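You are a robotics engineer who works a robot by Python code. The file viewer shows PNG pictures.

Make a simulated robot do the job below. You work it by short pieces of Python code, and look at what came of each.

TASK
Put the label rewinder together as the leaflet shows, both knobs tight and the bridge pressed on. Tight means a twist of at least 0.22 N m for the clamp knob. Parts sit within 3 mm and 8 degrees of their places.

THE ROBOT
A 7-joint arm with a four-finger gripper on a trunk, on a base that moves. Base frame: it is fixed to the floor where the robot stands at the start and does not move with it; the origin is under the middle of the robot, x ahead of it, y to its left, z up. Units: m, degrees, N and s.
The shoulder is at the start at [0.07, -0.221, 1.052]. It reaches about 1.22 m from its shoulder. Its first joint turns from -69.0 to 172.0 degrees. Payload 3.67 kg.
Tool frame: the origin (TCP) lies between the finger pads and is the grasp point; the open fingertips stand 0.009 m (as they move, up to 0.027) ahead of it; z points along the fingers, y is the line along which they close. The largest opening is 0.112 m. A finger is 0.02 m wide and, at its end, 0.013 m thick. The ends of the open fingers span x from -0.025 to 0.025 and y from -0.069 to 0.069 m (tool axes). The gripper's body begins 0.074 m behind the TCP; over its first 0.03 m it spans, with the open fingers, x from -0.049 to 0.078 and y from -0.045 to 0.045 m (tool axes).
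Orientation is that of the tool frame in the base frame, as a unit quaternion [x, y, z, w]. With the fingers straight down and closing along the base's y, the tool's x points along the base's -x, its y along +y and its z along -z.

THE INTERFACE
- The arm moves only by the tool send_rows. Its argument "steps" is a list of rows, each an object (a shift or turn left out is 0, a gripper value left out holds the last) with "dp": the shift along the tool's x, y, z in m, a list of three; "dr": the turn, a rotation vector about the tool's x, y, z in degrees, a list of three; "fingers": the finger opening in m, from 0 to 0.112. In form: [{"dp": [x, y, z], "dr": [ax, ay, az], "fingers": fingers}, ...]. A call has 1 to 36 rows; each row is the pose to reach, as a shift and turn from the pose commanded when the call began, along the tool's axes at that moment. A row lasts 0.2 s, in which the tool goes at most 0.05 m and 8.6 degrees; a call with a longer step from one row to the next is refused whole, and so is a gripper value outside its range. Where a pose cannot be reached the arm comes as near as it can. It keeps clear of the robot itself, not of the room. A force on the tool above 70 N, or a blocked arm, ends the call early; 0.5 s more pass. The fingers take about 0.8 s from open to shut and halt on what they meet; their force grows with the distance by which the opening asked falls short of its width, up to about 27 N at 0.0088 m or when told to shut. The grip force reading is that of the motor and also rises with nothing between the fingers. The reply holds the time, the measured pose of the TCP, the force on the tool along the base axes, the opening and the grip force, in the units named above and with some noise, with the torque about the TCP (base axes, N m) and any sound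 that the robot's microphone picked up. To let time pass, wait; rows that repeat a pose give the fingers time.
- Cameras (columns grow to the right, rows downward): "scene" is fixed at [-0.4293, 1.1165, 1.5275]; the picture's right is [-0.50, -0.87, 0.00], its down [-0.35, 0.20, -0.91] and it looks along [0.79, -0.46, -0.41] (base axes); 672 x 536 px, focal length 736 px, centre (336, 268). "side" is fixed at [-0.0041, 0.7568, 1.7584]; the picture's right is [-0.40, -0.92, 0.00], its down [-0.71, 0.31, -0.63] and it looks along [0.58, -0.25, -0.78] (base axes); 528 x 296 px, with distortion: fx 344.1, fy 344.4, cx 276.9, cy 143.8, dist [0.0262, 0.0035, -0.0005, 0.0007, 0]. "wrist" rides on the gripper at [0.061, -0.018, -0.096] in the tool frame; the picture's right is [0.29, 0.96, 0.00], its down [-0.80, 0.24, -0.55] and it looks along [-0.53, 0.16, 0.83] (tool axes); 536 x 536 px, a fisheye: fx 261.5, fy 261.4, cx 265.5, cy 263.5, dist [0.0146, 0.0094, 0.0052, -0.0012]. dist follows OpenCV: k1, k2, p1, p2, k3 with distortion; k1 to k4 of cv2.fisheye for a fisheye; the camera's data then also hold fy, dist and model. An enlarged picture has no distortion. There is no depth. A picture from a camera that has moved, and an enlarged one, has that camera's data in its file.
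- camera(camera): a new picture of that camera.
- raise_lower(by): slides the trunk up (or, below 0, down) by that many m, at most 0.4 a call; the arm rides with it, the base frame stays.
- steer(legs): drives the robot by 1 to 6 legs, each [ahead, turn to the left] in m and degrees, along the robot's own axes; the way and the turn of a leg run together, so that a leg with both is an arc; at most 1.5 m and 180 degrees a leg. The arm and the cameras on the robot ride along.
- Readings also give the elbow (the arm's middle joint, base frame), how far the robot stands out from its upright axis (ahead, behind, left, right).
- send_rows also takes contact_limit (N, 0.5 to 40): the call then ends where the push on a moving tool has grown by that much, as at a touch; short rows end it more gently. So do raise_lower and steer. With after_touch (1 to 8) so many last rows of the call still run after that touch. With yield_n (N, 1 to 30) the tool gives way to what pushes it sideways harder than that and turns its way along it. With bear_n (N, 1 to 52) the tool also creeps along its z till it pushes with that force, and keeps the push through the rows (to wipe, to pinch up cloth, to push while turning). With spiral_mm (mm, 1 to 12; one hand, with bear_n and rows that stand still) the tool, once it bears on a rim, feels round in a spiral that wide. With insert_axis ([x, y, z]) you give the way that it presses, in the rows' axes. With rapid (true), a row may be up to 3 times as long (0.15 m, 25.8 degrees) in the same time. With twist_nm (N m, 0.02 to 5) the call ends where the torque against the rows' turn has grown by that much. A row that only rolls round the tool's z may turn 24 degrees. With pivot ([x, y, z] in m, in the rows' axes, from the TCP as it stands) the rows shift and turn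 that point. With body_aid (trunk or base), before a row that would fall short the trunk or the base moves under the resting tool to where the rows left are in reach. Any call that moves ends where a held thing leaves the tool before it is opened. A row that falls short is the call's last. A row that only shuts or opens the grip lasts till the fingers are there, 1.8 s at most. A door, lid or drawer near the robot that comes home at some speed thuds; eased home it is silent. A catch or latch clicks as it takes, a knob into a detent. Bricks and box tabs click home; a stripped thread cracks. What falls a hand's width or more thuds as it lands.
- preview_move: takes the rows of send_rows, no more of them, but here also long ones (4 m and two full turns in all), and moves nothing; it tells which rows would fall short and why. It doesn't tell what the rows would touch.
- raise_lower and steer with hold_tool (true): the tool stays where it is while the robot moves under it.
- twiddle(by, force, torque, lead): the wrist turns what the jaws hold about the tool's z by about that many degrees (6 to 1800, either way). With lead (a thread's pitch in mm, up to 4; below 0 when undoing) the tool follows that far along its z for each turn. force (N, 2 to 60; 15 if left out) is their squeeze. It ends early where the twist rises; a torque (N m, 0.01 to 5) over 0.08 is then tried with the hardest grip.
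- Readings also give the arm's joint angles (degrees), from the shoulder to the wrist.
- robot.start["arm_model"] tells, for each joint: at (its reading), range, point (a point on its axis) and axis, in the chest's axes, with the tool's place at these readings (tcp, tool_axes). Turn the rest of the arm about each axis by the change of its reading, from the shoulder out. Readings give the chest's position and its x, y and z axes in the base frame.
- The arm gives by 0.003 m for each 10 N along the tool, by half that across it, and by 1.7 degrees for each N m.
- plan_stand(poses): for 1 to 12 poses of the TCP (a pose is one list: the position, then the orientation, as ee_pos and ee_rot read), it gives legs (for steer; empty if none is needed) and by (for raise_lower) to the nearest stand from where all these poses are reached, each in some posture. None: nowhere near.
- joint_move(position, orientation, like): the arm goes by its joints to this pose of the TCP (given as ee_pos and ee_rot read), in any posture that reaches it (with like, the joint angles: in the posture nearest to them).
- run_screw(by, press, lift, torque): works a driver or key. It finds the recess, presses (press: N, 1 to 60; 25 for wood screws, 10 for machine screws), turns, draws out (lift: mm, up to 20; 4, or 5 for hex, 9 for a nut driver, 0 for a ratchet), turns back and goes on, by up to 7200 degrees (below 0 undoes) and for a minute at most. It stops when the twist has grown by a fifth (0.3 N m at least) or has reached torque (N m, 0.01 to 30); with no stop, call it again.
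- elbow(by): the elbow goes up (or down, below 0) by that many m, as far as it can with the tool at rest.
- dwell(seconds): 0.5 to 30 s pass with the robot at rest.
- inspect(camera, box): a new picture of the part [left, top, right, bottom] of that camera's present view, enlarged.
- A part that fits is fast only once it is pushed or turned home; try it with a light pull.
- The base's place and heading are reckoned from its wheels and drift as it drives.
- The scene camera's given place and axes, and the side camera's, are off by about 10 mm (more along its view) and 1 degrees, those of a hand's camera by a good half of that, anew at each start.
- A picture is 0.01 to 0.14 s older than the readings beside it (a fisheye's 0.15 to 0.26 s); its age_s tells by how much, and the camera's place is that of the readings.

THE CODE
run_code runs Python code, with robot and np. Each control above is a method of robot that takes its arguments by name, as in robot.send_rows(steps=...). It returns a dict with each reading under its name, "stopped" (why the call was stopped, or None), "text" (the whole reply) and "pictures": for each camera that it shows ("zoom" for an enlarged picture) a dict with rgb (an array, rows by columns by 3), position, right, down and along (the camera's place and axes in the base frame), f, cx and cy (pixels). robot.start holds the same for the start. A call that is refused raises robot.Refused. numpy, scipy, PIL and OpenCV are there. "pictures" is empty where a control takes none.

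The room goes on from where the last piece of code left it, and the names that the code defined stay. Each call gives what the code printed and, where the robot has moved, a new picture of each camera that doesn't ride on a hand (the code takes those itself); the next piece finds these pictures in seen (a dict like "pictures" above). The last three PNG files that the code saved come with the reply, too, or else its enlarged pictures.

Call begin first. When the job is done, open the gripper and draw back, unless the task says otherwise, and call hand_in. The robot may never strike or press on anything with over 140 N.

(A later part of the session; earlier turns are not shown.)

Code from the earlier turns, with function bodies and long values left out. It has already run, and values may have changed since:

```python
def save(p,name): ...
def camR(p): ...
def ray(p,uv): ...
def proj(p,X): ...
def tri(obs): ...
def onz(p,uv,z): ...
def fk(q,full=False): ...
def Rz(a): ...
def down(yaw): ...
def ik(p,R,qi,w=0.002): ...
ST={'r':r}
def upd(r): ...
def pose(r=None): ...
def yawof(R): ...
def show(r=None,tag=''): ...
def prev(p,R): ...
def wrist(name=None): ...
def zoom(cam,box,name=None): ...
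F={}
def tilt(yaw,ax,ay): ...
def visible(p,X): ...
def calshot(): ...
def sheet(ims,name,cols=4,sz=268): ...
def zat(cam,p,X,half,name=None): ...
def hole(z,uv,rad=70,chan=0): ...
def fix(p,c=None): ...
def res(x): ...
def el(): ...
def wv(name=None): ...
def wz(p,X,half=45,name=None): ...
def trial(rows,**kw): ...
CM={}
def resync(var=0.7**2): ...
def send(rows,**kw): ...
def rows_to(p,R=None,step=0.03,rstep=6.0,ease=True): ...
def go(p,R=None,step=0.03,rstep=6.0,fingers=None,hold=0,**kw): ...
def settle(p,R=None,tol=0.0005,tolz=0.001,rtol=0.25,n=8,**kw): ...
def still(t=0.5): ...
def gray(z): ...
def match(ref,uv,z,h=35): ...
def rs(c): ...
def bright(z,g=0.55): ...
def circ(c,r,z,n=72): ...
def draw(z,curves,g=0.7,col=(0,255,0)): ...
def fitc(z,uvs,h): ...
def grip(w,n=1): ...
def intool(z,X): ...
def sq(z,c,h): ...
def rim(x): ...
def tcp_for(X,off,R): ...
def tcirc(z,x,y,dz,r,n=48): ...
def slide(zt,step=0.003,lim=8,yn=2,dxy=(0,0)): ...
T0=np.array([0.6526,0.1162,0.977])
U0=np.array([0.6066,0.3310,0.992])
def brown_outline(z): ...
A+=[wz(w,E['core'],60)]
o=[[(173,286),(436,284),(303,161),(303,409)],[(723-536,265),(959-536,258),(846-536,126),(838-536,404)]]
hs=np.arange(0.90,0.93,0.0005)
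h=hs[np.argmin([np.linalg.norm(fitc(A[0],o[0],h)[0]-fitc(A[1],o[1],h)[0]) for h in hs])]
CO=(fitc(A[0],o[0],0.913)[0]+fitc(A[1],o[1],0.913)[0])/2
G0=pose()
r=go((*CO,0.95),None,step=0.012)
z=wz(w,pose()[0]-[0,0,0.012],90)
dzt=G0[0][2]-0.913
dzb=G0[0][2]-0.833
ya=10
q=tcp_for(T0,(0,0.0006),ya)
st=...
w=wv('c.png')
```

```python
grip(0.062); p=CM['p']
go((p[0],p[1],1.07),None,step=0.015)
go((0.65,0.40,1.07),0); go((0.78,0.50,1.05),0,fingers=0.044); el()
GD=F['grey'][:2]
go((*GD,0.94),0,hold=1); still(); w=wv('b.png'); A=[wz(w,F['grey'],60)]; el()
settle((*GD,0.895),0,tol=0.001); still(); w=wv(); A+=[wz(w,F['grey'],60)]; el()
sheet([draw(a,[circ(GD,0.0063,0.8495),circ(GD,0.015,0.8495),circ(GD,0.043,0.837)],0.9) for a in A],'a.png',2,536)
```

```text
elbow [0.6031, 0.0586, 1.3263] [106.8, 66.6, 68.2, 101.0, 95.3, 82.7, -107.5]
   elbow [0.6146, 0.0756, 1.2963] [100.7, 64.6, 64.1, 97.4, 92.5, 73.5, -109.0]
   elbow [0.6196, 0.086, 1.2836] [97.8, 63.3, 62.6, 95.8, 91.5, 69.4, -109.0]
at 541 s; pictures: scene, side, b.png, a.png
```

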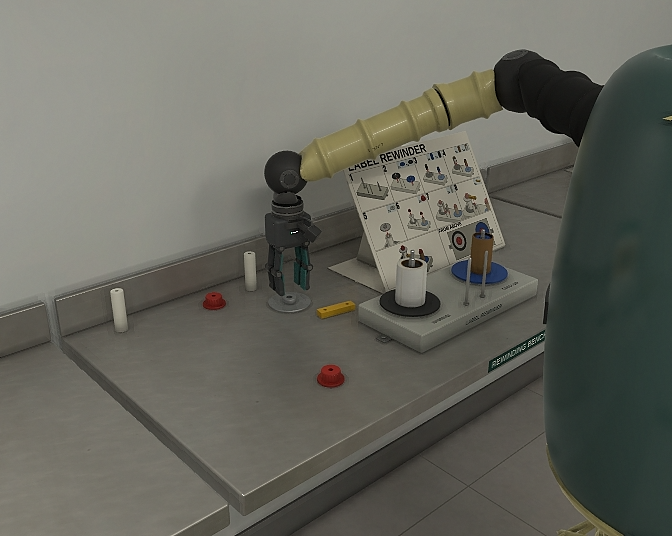

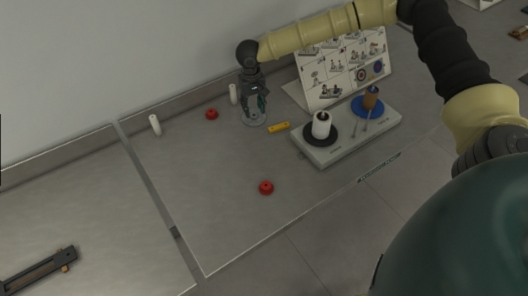

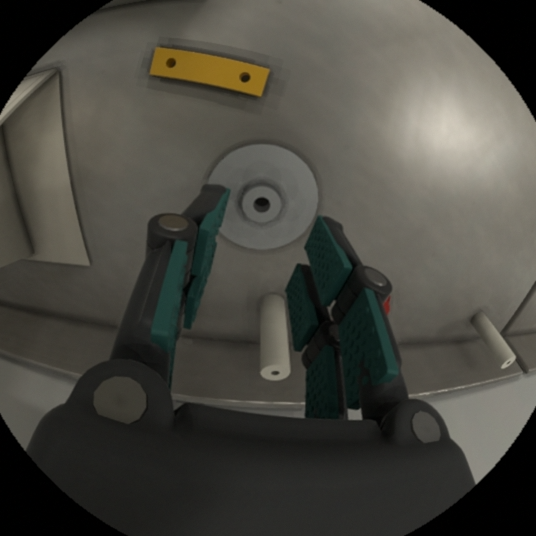

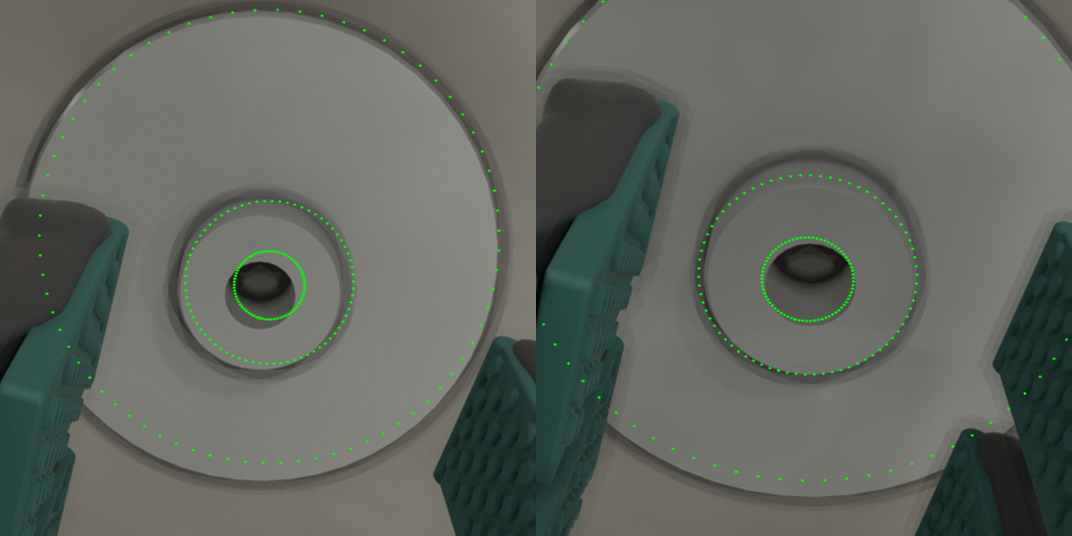

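```python
GD=(onz(A[0],(260,295),0.8495)[:2]+2*onz(A[1],(810-536,284),0.8495)[:2])/3; print(GD)
grip(0.040)
r=go((*GD,0.8685),None,step=0.004,contact_limit=5); show()
r=grip(0.0); show()
r=still(); print(r.get('mean force'))
G0=pose()
r=go((*GD,0.93),None,step=0.012); go((0.76,0.49,1.07),None); show()
still(); w=wv(); z=wz(w,pose()[0]-[0,0,0.02],100)
dzt=G0[0][2]-0.8495
save(draw(z,[tcirc(z,0,0,dzt,0.0063),tcirc(z,0,0,dzt,0.0145),tcirc(z,0,0,dzt+0.012,0.044)],0.9),'b.png')
```

```text
[0.7998 0.4994]
 t 543.6 p [0.8006 0.4992 0.8679] yaw 0.0 zax [-0.002  0.   ] F [0.3, 0.1, 0.1] T [0.02, 0.02, 0.02] w 0.04 gf 0.2 stop None
 t 544.1 p [0.8002 0.4993 0.8682] yaw 0.0 zax [-0.004  0.   ] F [-0.1, -0.4, 0.6] T [0.03, 0.01, 0.03] w 0.0259 gf 26.9 stop None
[0.01, -0.46, -0.09]
 t 549.0 p [0.7609 0.4906 1.0709] yaw 0.0 zax [-0.004  0.   ] F [0.3, -0.9, -1.6] T [0.03, -0.01, 0.0] w 0.0259 gf 26.5 stop None
at 550 s; pictures: scene, side, b.png
```

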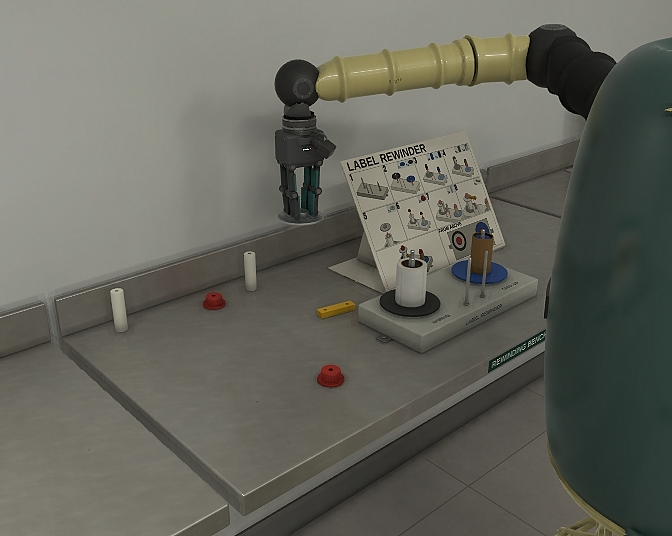

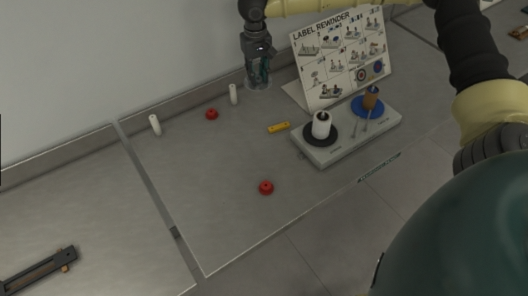

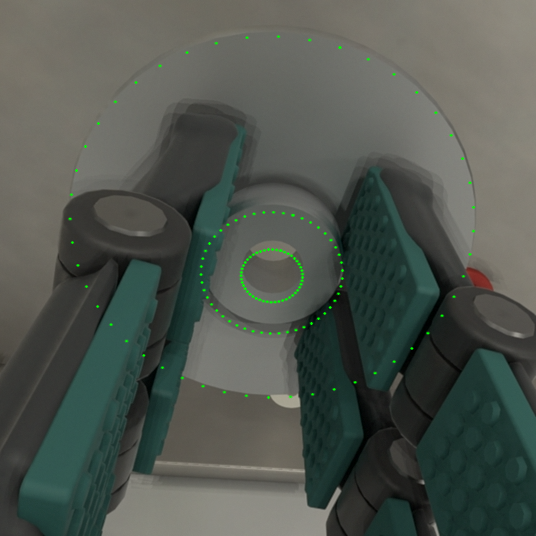

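```python
print(intool(z,onz(z,(271,267),z['pose'][0][2]-dzt)))
ya=0; q=tcp_for(U0,(0.0014,0.0004),ya)
go((*q,1.07),ya); el()
settle((*q,1.037),ya,tol=0.0007,step=0.01); still(); show()
r=go((*q,1.013),None,step=0.002,contact_limit=4); show(); st=r['stopped']
still(); w=wv(); z=wz(w,pose()[0]-[0,0,0.018],45); save(bright(z,0.9),'a.png')
if not st: st=slide(0.990,0.0015)
sc=zoom('scene',[365,215,455,305],'b.png'); w=wv('c.png')
```

```text
[ 0.002  -0.0007  0.0187]
   elbow [0.4711, -0.1305, 1.2633] [115.6, 93.2, 67.6, 130.7, 91.0, 93.2, -102.5]
 t 557.0 p [0.6077 0.3304 1.0366] yaw 0.0 zax [0. 0.] F [0.4, 0.1, -0.4] T [-0.03, -0.03, 0.01] w 0.0259 gf 26.5 stop None
 t 559.7 p [0.607  0.3325 1.0151] yaw 0.0 zax [0. 0.] F [-0.4, 0.0, -0.6] T [0.04, 0.01, -0.03] w 0.0259 gf 26.5 stop None
STOP stopped in row 15: the force on the tool changed by as much as was asked; the commanded pose now lies on the row's line, as far along as the tool got
slide -> [0.6066 0.3303 0.9983] F [-1.62, 1.09, 1.2] T [0.05, 0.02, -0.04] stopped
at 564 s; pictures: scene, side, a.png, b.png, c.png
```

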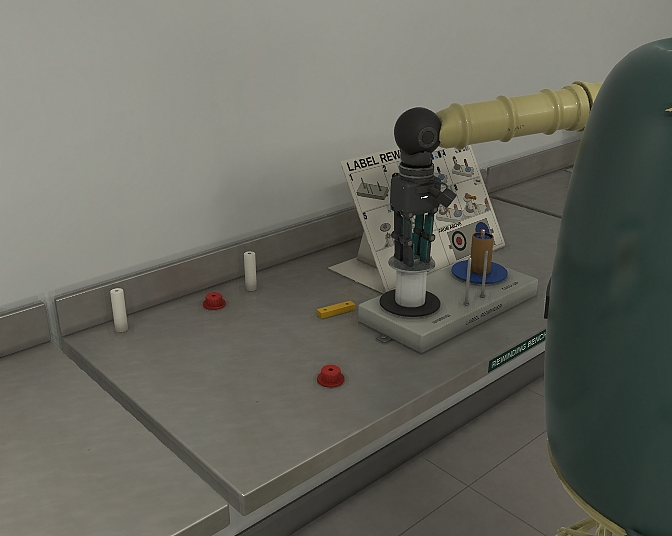

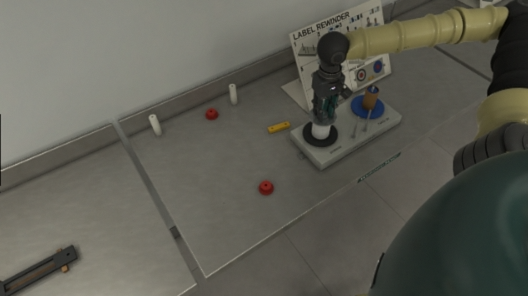

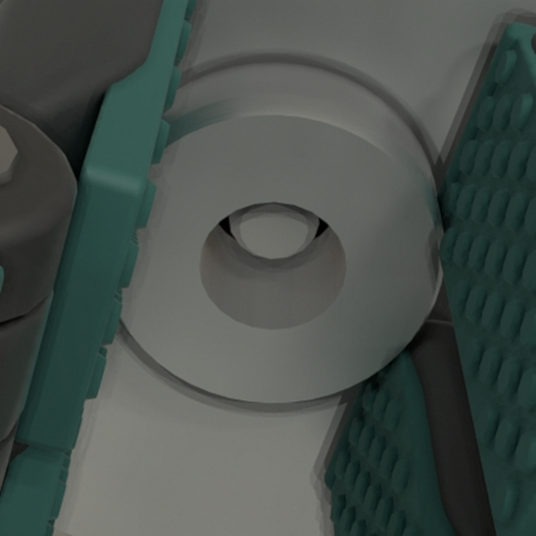

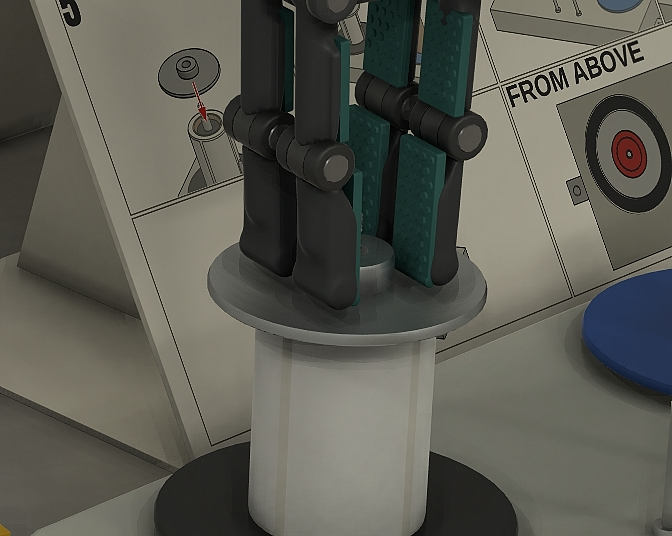

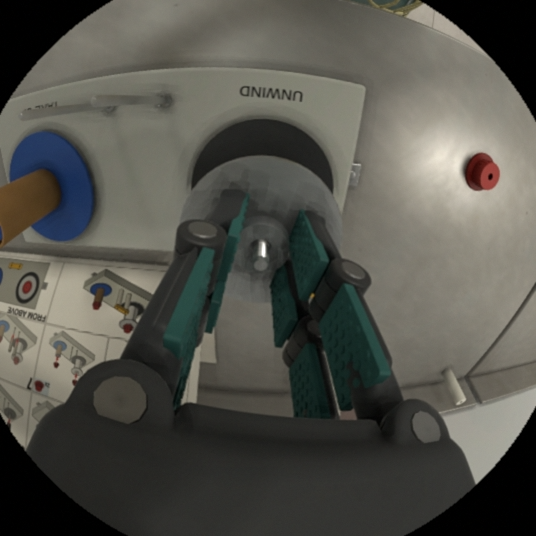

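```python
grip(0.048); p=CM['p']
go((p[0],p[1],1.07),None,step=0.015); still()
REF={}
REF['u0']=zoom('scene',[375,225,450,300],'a.png'); REF['t0']=zoom('scene',[445,205,520,280],'b.png')
K1=F['knob1'][:2]
go((*K1,1.05),0,fingers=0.05)
go((*K1,0.93),0,hold=1); still(); w=wv(); A=[wz(w,F['knob1'],50)]; el()
go((K1[0]-0.05,K1[1]-0.015,0.92),0,hold=1); still(); w=wv(); A+=[wz(w,F['knob1'],50)]
sheet([draw(a,[circ(K1,0.004,0.8575),circ(K1,0.017,0.8575),circ(K1,0.023,0.838)],0.7) for a in A],'c.png',2,536)
```

```text
elbow [0.6315, 0.1353, 1.3142] [100.8, 57.3, 60.6, 129.0, 81.7, 70.5, -68.8]
at 575 s; pictures: scene, side, a.png, b.png, c.png
```

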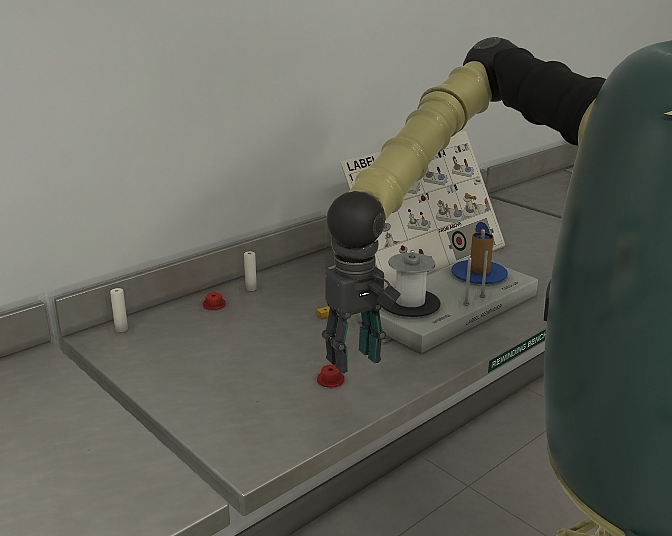

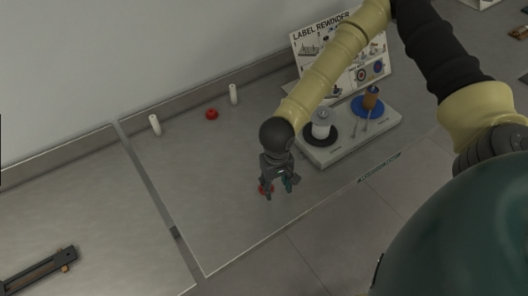

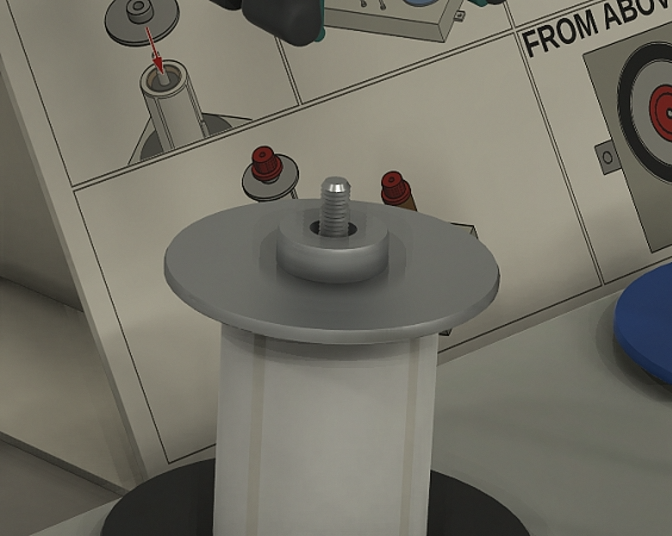

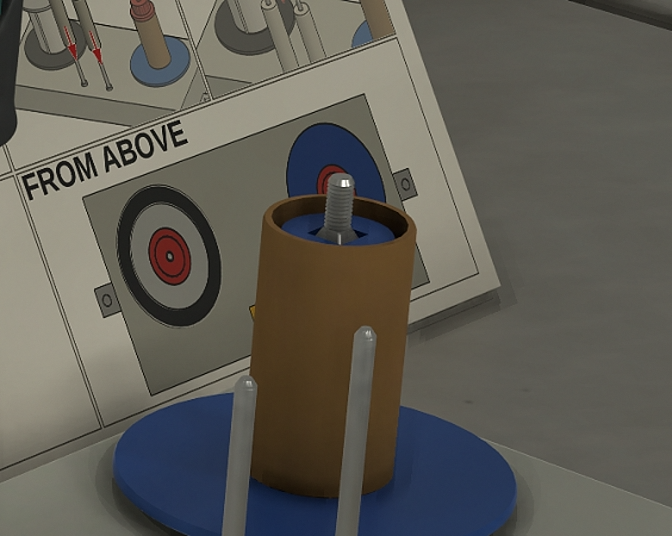

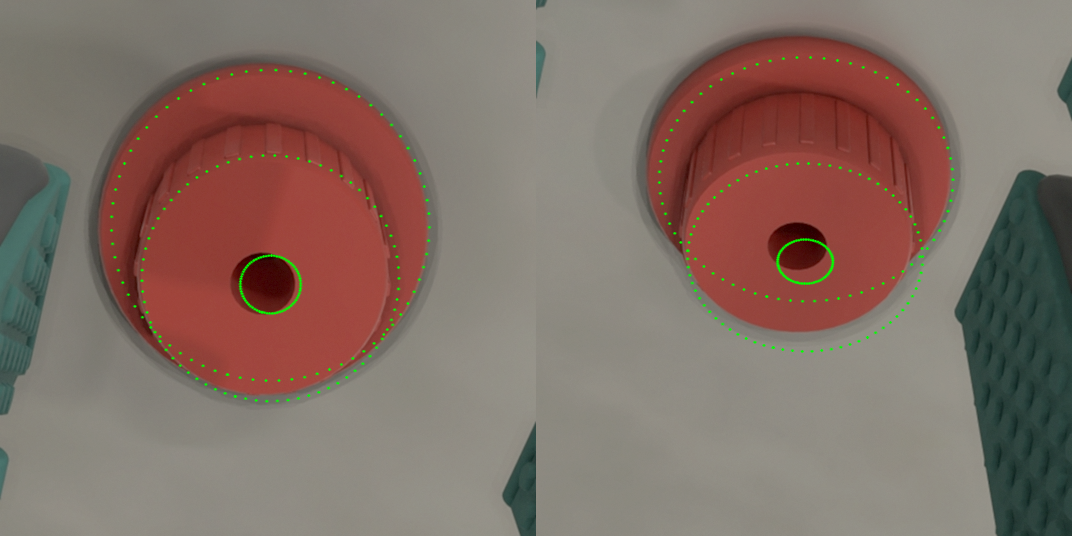

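```python
X,e=tri([(A[0],(263,283)),(A[1],(797-536,246))]); print(X,e, onz(A[0],(263,283),0.855), onz(A[1],(797-536,246),0.855))
K1=(onz(A[0],(263,283),0.855)[:2]+onz(A[1],(797-536,246),0.855)[:2])/2
grip(0.044)
settle((*K1,0.895),0,tol=0.001); still(); w=wv(); z=wz(w,(*K1,0.855),50)
b=hole(z,proj(z,(*K1,0.855)),60); c=onz(z,b[1][0],0.855); print(c,K1)
assert np.linalg.norm(c[:2]-K1)<0.003
K1=(K1+c[:2])/2
r=go((*K1,0.8695),None,step=0.004,contact_limit=5); show()
r=grip(0.0); show()
r=still(); print(r.get('mean force'))
G0=pose()
r=go((*K1,0.93),None,step=0.012); go((0.52,0.55,1.07),None); show()
still(); w=wv(); z=wz(w,pose()[0]-[0,0,0.02],65)
dzt=G0[0][2]-0.855
save(draw(z,[tcirc(z,0,0,dzt,0.0042),tcirc(z,0,0,dzt,0.0165),tcirc(z,0,0,dzt+0.018,0.024)],0.7),'b.png')
b=hole(z,proj(z,z['pose'][0]-[0,0,dzt]),60); print(b,intool(z,onz(z,b[1][0],z['pose'][0][2]-dzt)))
```

```text
[0.5037 0.5709 0.8504] [0.0001, 0.0001] [0.5019 0.5705 0.855 ] [0.5004 0.5698 0.855 ]
[0.5006 0.5698 0.855 ] [0.5011 0.5702]
 t 580.7 p [0.5005 0.5698 0.8693] yaw -0.2 zax [-0.002  0.002] F [0.4, 0.2, 0.5] T [0.01, 0.0, -0.04] w 0.0435 gf 0.1 stop None
 t 581.3 p [0.5006 0.57   0.8693] yaw 0.0 zax [ 0.004 -0.002] F [0.2, -0.4, 0.5] T [-0.01, 0.04, 0.0] w 0.0316 gf 26.7 stop None
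[-0.14, 0.27, 0.12]
 t 585.9 p [0.5209 0.5496 1.0703] yaw 0.0 zax [ 0.002 -0.002] F [0.0, -0.4, -0.9] T [0.03, -0.01, -0.01] w 0.0316 gf 27.0 stop None
(np.float32(54.631176), ((270.1683349609375, 305.1339416503906), (62.00252151489258, 73.2413101196289), 93.71775817871094)) [-0.0009  0.0006  0.0144]
at 586 s; pictures: scene, side, b.png
```

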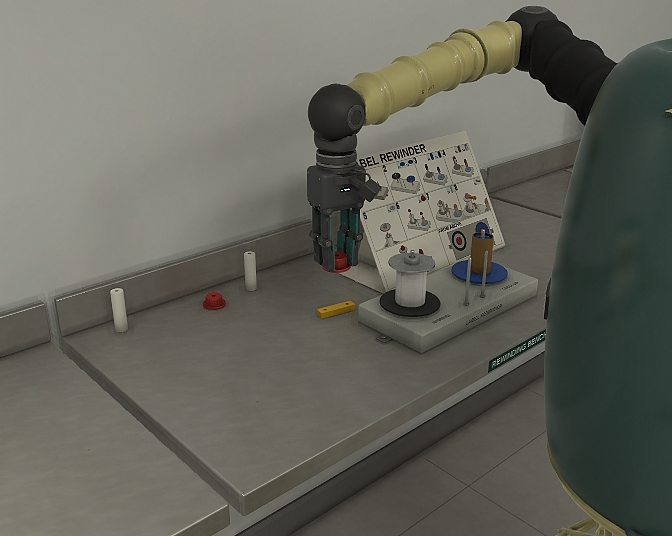

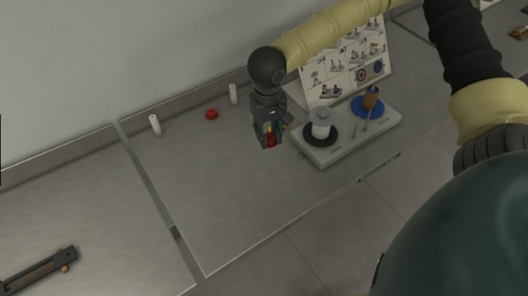

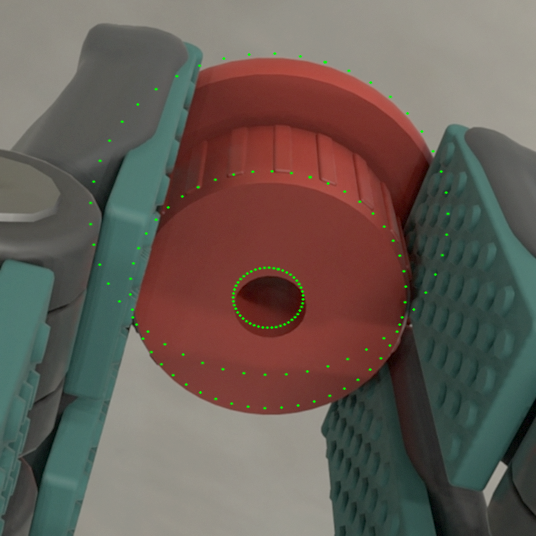

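```python
a=zoom('scene',[398,243,428,267]); b=zoom('scene',[468,222,498,246])
go((0.64,0.42,1.06),0,hold=1); still(); w=wv(); c=wz(w,(*U0[:2],0.986),22); d=wz(w,(*T0[:2],0.97),22)
sheet([bright(k,0.8) for k in (a,b,c,d)],'a.png',2,536)
print(a['f'],a['rgb'].shape,c['f'])
```

```text
11781.2 (536, 672, 3) 1936.7
at 589 s; pictures: scene, side, a.png
```

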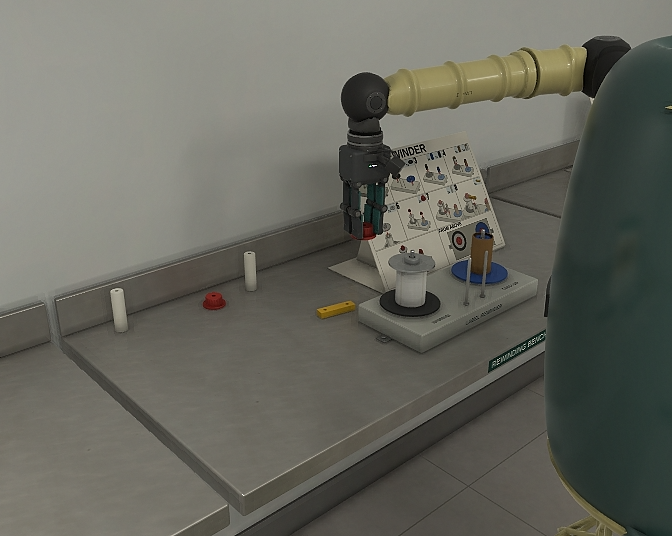

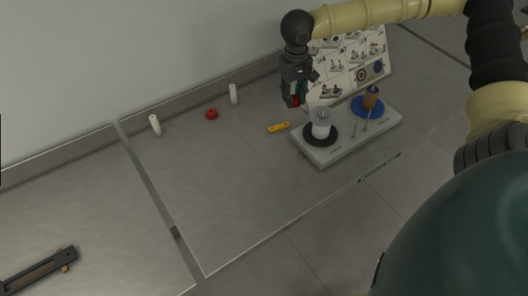

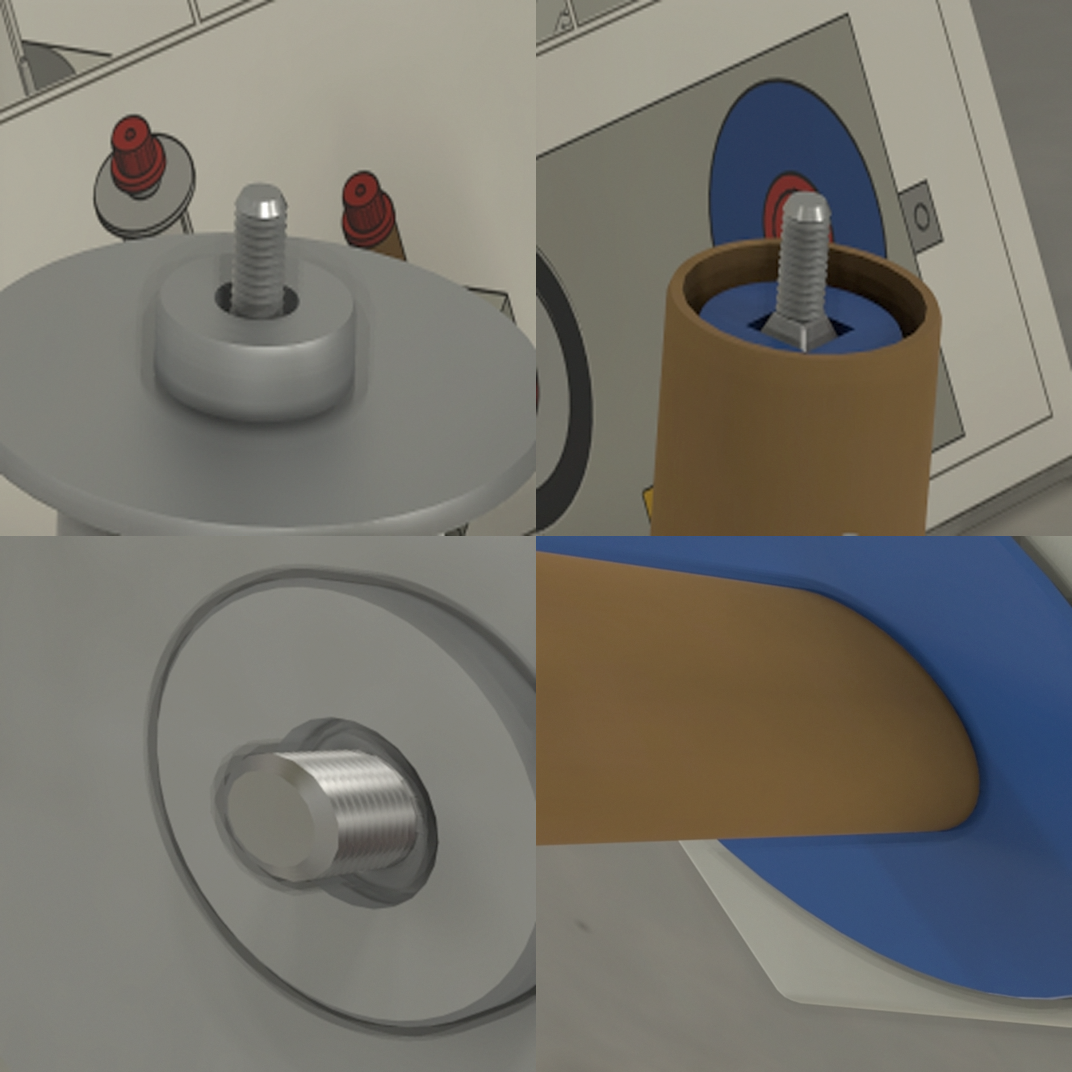

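```python
ya=30; q=tcp_for(U0,(-0.0006,0.0005),ya)
go((*q,1.06),ya); el()
settle((*q,1.035),ya,tol=0.0005,rtol=0.2,step=0.01); still(); show()
sc=zoom('scene',[375,215,450,290],'a.png')
r=go((*q,1.015),None,step=0.001,contact_limit=3); show()
r=still(); print(r['mean force'])
sc=zoom('scene',[375,215,450,290],'b.png')
```

```text
elbow [0.4683, -0.1283, 1.2613] [117.6, 93.4, 64.2, 130.9, 90.1, 92.6, -132.3]
 t 599.0 p [0.6061 0.3297 1.0341] yaw 30.0 zax [ 0.0024 -0.0014] F [-0.2, -0.1, -0.2] T [0.02, 0.0, -0.03] w 0.0316 gf 26.4 stop None
STOP stopped in row 14: the force on the tool changed by as much as was asked; the commanded pose now lies on the row's line, as far along as the tool got
 t 602.3 p [0.6061 0.3308 1.0236] yaw 30.0 zax [ 0.0024 -0.0014] F [0.1, 0.4, 0.3] T [0.01, 0.0, 0.0] w 0.0316 gf 27.1 stop stopped in row 14: the force on the tool changed by as much as was asked; the commanded pose now lies on the row's line, as far along as the tool got
[0.04, -0.35, -0.33]
at 603 s; pictures: scene, side, a.png, b.png
```

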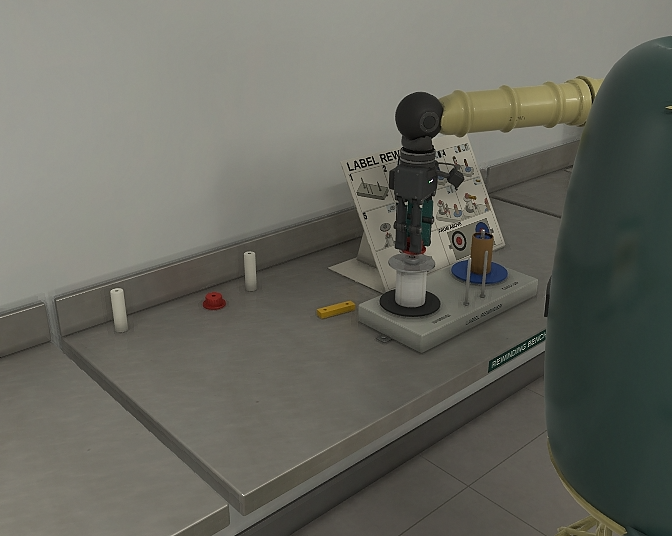

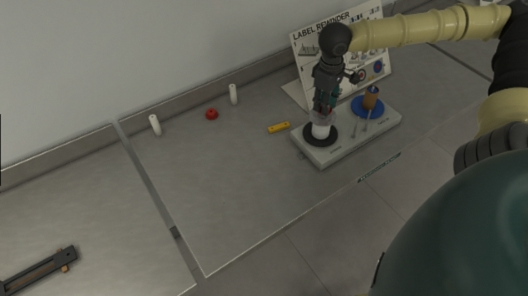

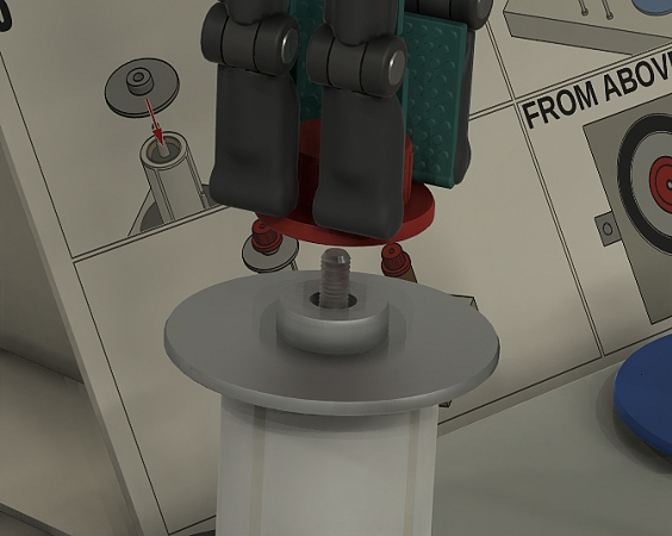

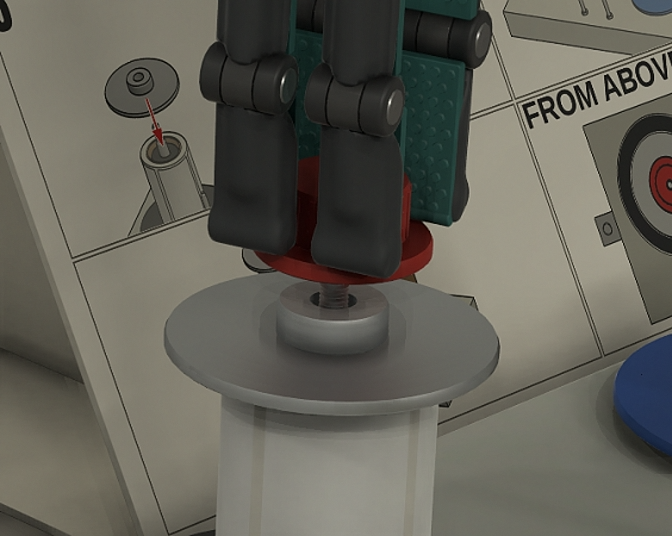

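```python
r=send([{}]*4,bear_n=8,spiral_mm=2); print(r['text'])
sc=zoom('scene',[375,215,450,290],'b.png')
```

```text
time: 616.2
ee_pos: [0.6076, 0.3323, 1.0158]
ee_rot: [-0.272, 0.962, -0.002, -0.005]
ft_force: [-2.9, -2.5, 1.0]
mean force: [1.42, 1.47, 7.11]
wrist_torque: [-0.05, 0.06, -0.06]
gripper_width: 0.0316
finger_force: 27.0
joint angles: [116.1, 92.7, 59.2, 130.4, 86.4, 87.8, -133.8]
elbow: [0.471, -0.1252, 1.2618]
joints allow a turn about the tool's z of: [300.0, -30.0]
the tool went since the first touch: [0.0003, 0.0004, -0.0002]
trunk travel left (down, up): [-0.724, 0.116]
robot x, y, heading: [-0.0653, 0.3905, 39.7]
stands out: [0.539, 0.28, 0.3, 0.827]
chest position: [-0.0668, 0.3908, 1.2759]
chest axes: [[0.7692, 0.639, 0.0004], [-0.639, 0.7692, 0.0008], [0.0002, -0.0008, 1.0]]
stopped in row 4: it sank and bears again, or is held from two sides; the commanded pose is now the measured one
at 616 s; pictures: scene, side, b.png
```

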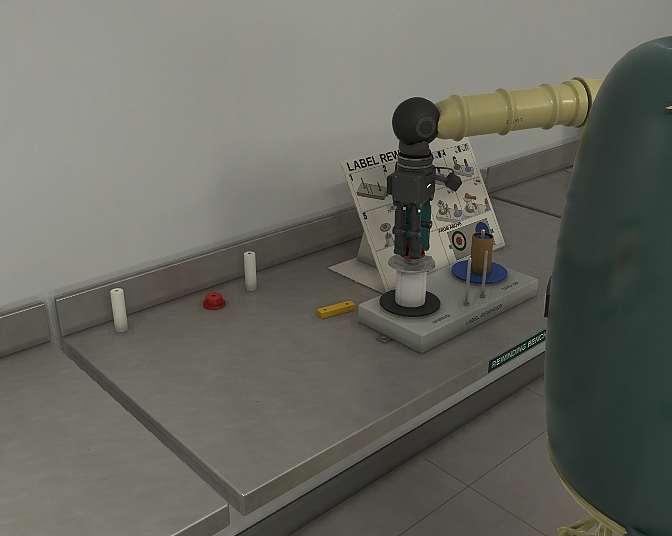

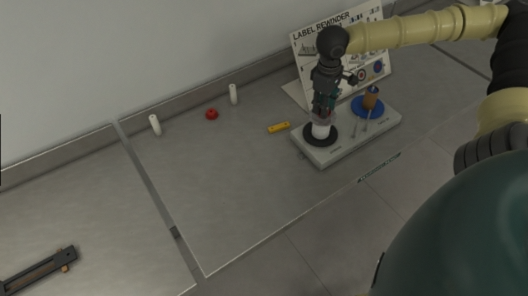

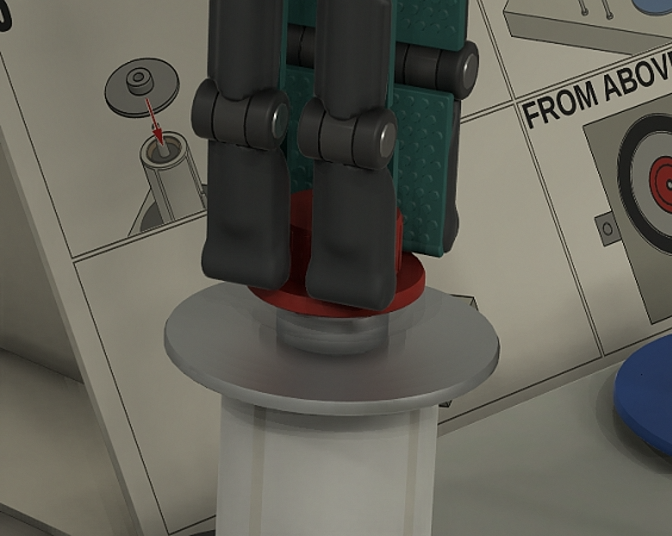

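```python
r=send([{'dr':[0,0,12.0*(i+1)]} for i in range(20)],bear_n=5,twist_nm=0.15); print(r['text'])
sc=zoom('scene',[375,215,450,290],'b.png')
```

```text
time: 620.6
ee_pos: [0.606, 0.332, 1.0143]
ee_rot: [0.969, -0.246, -0.004, 0.003]
ft_force: [-13.1, -3.8, 1.3]
wrist_torque: [0.12, 0.04, -0.01]
gripper_width: 0.0316
finger_force: 26.8
joint angles: [120.6, 93.1, 54.7, 130.6, 86.2, 87.9, 106.3]
elbow: [0.4707, -0.1275, 1.2598]
joints allow a turn about the tool's z of: [60.0, -270.0]
trunk travel left (down, up): [-0.724, 0.116]
robot x, y, heading: [-0.0653, 0.3905, 39.7]
stands out: [0.544, 0.28, 0.3, 0.827]
chest position: [-0.0681, 0.3903, 1.2767]
chest axes: [[0.7694, 0.6388, 0.0008], [-0.6388, 0.7694, 0.0003], [-0.0004, -0.0007, 1.0]]
at 621 s; pictures: scene, side, b.png
```

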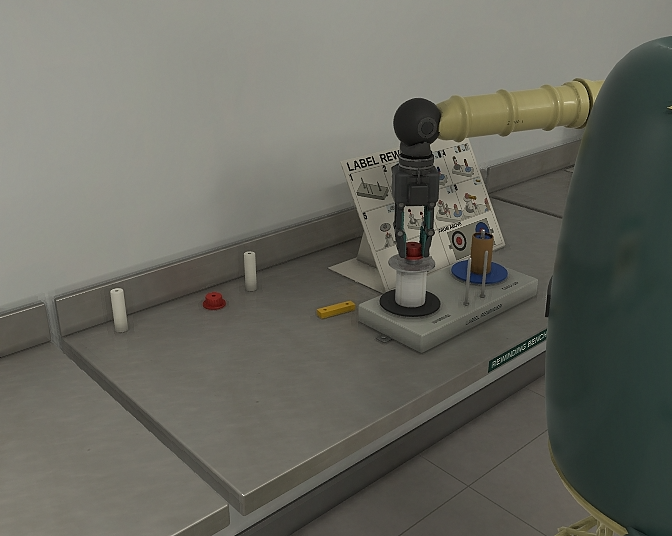

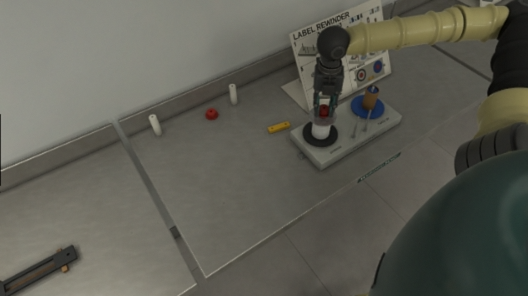

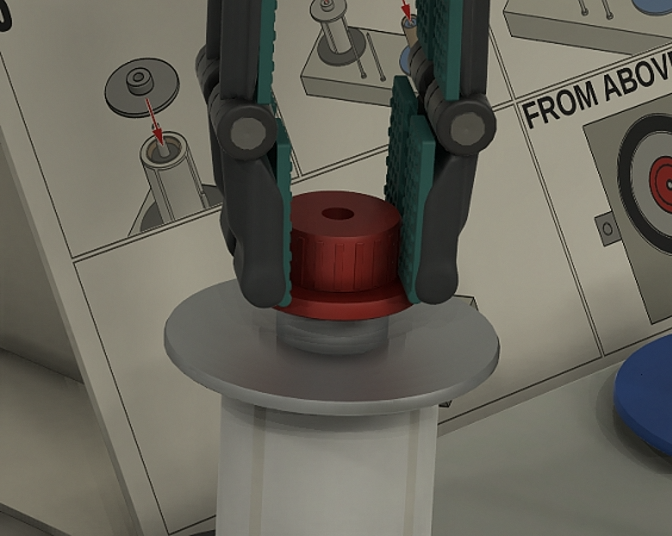

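```python
grip(0.046); show()
settle((0.6062,0.3312,1.0155),-130,rstep=8,n=0)
settle((0.6062,0.3312,1.0155),-60,rstep=8,tol=0.0006); show()
a=zoom('scene',[392,235,432,275])
r=upd(robot.twiddle(by=720,force=15,torque=0.08,lead=1.25)); resync(); print(r['text'])
b=zoom('scene',[392,235,432,275])
save(np.hstack([a['rgb'],b['rgb']]),'a.png')
```

```text
t 622.0 p [0.6047 0.3309 1.0126] yaw 151.4 zax [-0.0092 -0.0038] F [0.1, -0.3, 0.7] T [0.01, 0.04, -0.01] w 0.0457 gf 0.1 stop None
 t 633.6 p [0.6063 0.3323 1.0161] yaw -60.3 zax [0.002  0.0035] F [0.3, 0.2, -0.1] T [0.03, -0.01, -0.01] w 0.0457 gf 0.0 stop None
time: 671.9
ee_pos: [0.6064, 0.3308, 1.0132]
ee_rot: [0.865, -0.503, 0.0, 0.007]
ft_force: [-0.2, -0.3, 1.3]
mean force: [0.14, -0.06, -0.11]
wrist_torque: [0.04, -0.01, -0.01]
gripper_width: 0.0452
finger_force: 0.0
joint angles: [132.4, 93.5, 43.4, 130.6, 85.7, 89.2, 138.3]
elbow: [0.4725, -0.1294, 1.2502]
trunk travel left (down, up): [-0.724, 0.116]
robot x, y, heading: [-0.0653, 0.3905, 39.7]
stands out: [0.538, 0.28, 0.3, 0.827]
chest position: [-0.0666, 0.3909, 1.2759]
chest axes: [[0.7695, 0.6387, -0.0001], [-0.6387, 0.7695, 0.0007], [0.0006, -0.0005, 1.0]]
fingers rolled: 720.0
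strokes: 5
at 672 s; pictures: scene, side, a.png
```

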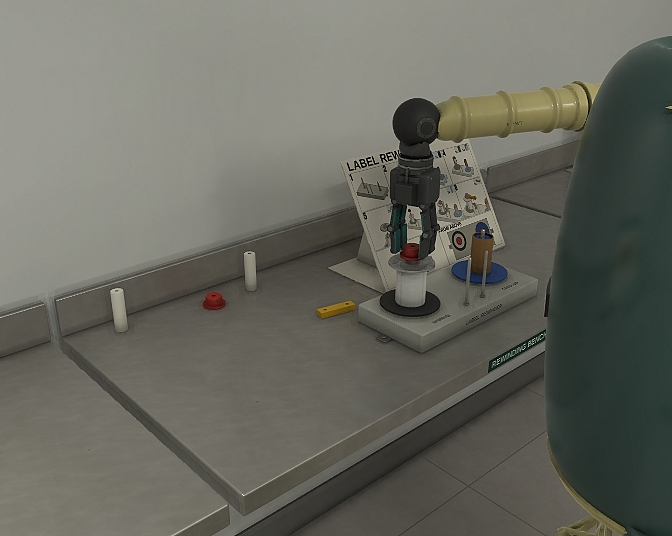

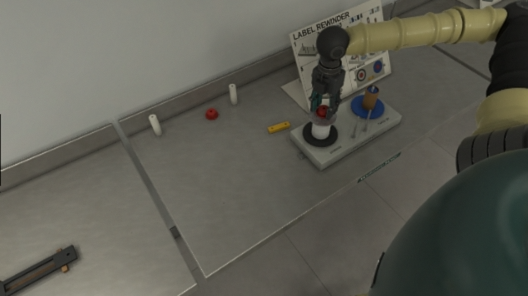

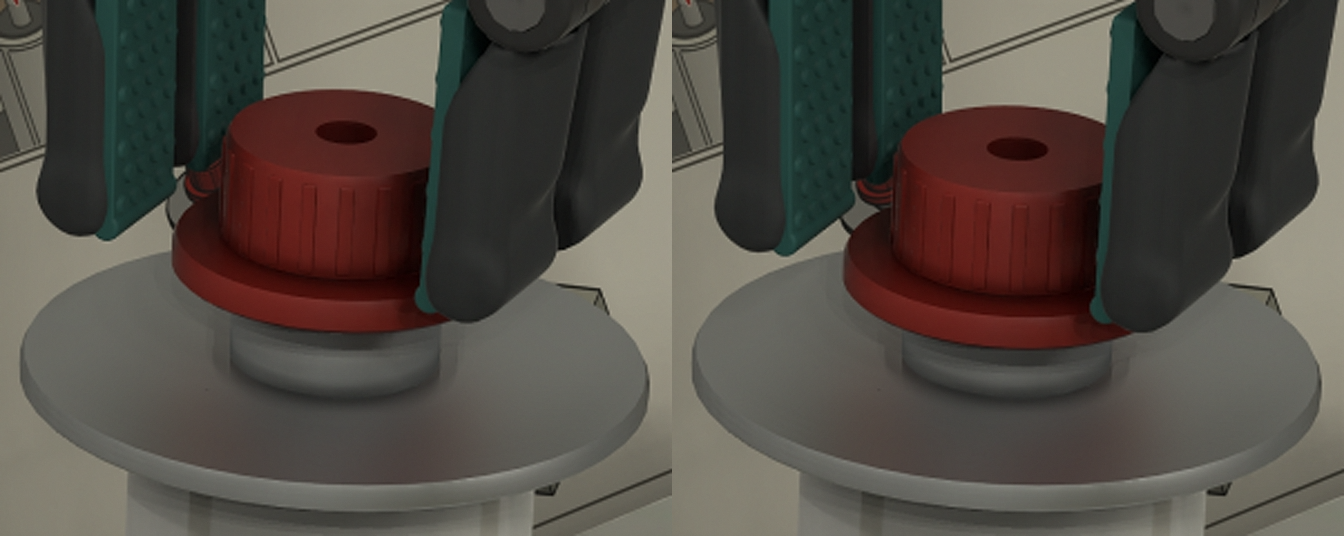

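```python
r=upd(robot.twiddle(by=1080,force=15,torque=0.08,lead=1.25)); resync(); print(r['text'])
c=zoom('scene',[392,235,432,275])
save(np.hstack([b['rgb'],c['rgb']]),'a.png')
```

```text
time: 715.1
ee_pos: [0.6062, 0.3309, 1.0134]
ee_rot: [0.839, 0.544, -0.008, 0.0]
ft_force: [0.4, -0.2, 0.3]
mean force: [0.32, 0.1, -0.43]
wrist_torque: [0.01, -0.03, -0.03]
gripper_width: 0.0452
finger_force: 0.0
joint angles: [134.9, 93.9, 41.3, 130.5, 86.0, 89.3, 11.8]
elbow: [0.4654, -0.1268, 1.2545]
trunk travel left (down, up): [-0.724, 0.116]
robot x, y, heading: [-0.0653, 0.3905, 39.7]
stands out: [0.552, 0.28, 0.3, 0.828]
chest position: [-0.0666, 0.391, 1.2759]
chest axes: [[0.7695, 0.6387, -0.0001], [-0.6387, 0.7695, 0.0007], [0.0006, -0.0005, 1.0]]
fingers rolled: 466.0
strokes: 5
stopped: the twist at the wrist rose to the torque asked for
at 715 s; pictures: scene, side, a.png
```

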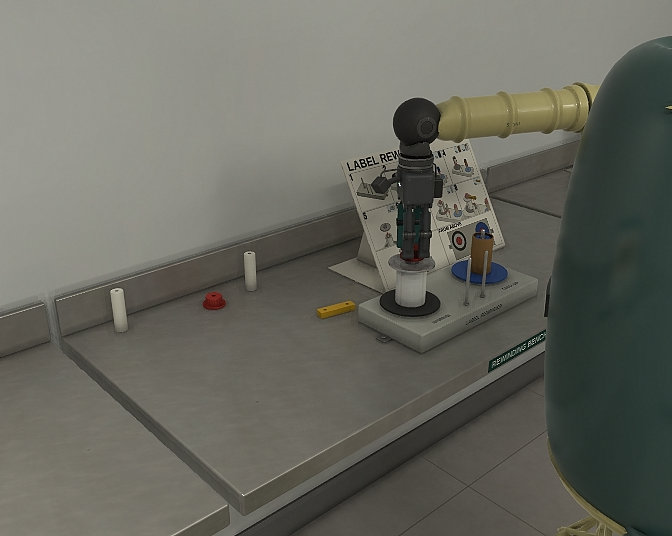

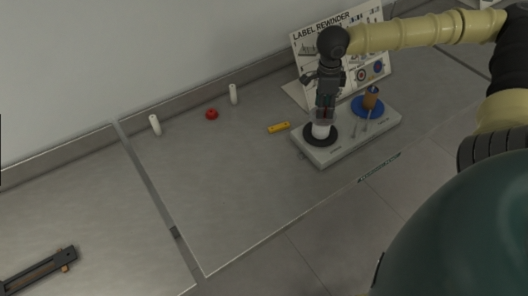

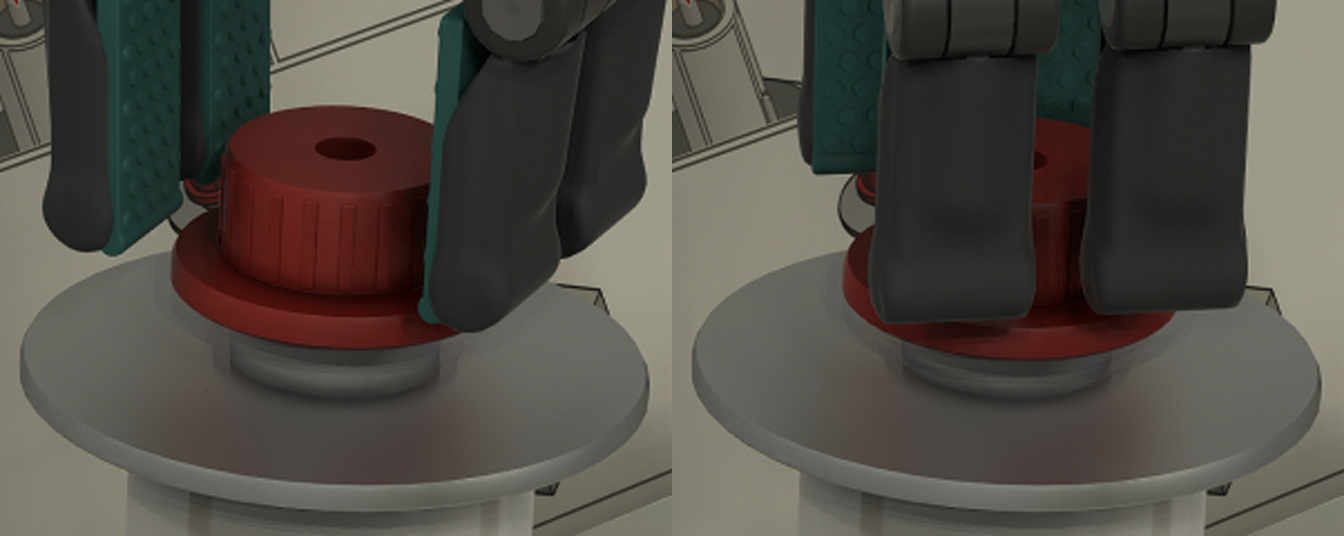

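```python
def meanT(n=5):
    T=[];Fm=[]
    for i in range(n):
        r=still(); T.append(r['wrist_torque']); Fm.append(r['mean force'])
    return np.mean(T,0),np.mean(Fm,0)
def tighten(target=0.32,maxdeg=90):
    T00,_=meanT(6); print('zero',T00)
    grip(0.0); T,Fm=meanT(3); print('gripped',ST['r']['gripper_width'],T,Fm)
    tot=0; tz=T[2]-T00[2]
    while tot<maxdeg and abs(tz)<target:
        d=2.0 if abs(tz)<0.2 else 1.2
        r=send([{'dr':[0,0,d/2]},{'dr':[0,0,d]},{'dr':[0,0,d]}],twist_nm=0.3); tot+=d
        txt=r['text']; st=r['stopped']
        T,Fm=meanT(3); tz=T[2]-T00[2]
        print(round(tot,1),'yaw %.1f'%yawof(pose()[1]),'tz %.3f'%tz,'F',Fm.round(1),st or '', [l for l in txt.split('\n') if 'sound' in l or 'heard' in l])
    return tz
settle((0.6062,0.3310,1.0122),down(yawof(pose()[1])),tol=0.0006); show()
tz=tighten(0.32,40)
```

```text
t 718.8 p [0.6058 0.3307 1.0112] yaw -114.2 zax [-0.0006 -0.0028] F [0.0, 0.2, -0.8] T [0.01, 0.01, -0.01] w 0.0452 gf 0.1 stop None
zero [0.0017 0.005  0.0067]
gripped 0.0309 [ 0.0233 -0.0167 -0.07  ] [-0.01    0.69    0.2167]
2.0 yaw -116.0 tz 0.077 F [-3.2 -1.4 -0.2]  []
4.0 yaw -118.0 tz 0.050 F [1.2 0.3 0. ]  []
6.0 yaw -120.1 tz 0.053 F [-0.5  0.3 -4.1]  []
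8.0 yaw -122.1 tz 0.090 F [-0.5  0.3 -4.3]  []
10.0 yaw -124.2 tz 0.103 F [-0.5  0.2 -4. ]  []
12.0 yaw -126.0 tz 0.093 F [-0.   0.1 -0.9]  []
14.0 yaw -127.9 tz 0.077 F [ 0.1 -0.1 -0.8]  []
16.0 yaw -130.1 tz 0.107 F [-0.1  0.2 -1.1]  []
18.0 yaw -132.0 tz 0.090 F [-0.5  0.3 -4.3]  []
20.0 yaw -133.7 tz 0.083 F [-0.4  0.1 -4.2]  []
22.0 yaw -135.8 tz 0.090 F [-0.4  0.6 -4.1]  []
24.0 yaw -137.9 tz 0.130 F [-0.5  0.2 -4. ]  []
26.0 yaw -139.9 tz 0.107 F [-0.4  0.3 -4.2]  []
28.0 yaw -141.8 tz 0.090 F [-0.5  0.2 -3.9]  []
30.0 yaw -143.9 tz 0.103 F [-0.6  0.3 -4.1]  []
32.0 yaw -145.8 tz 0.133 F [-0.7  0.3 -4.2]  []
34.0 yaw -147.8 tz 0.130 F [-0.5  0.5 -4.3]  []
36.0 yaw -150.1 tz 0.100 F [-0.5  0.3 -4. ]  []
38.0 yaw -151.8 tz 0.123 F [ 0.1  0.2 -0.8]  []
40.0 yaw -154.0 tz 0.140 F [ 0.3  0.3 -0.8]  []
at 772 s; pictures: scene, side
```

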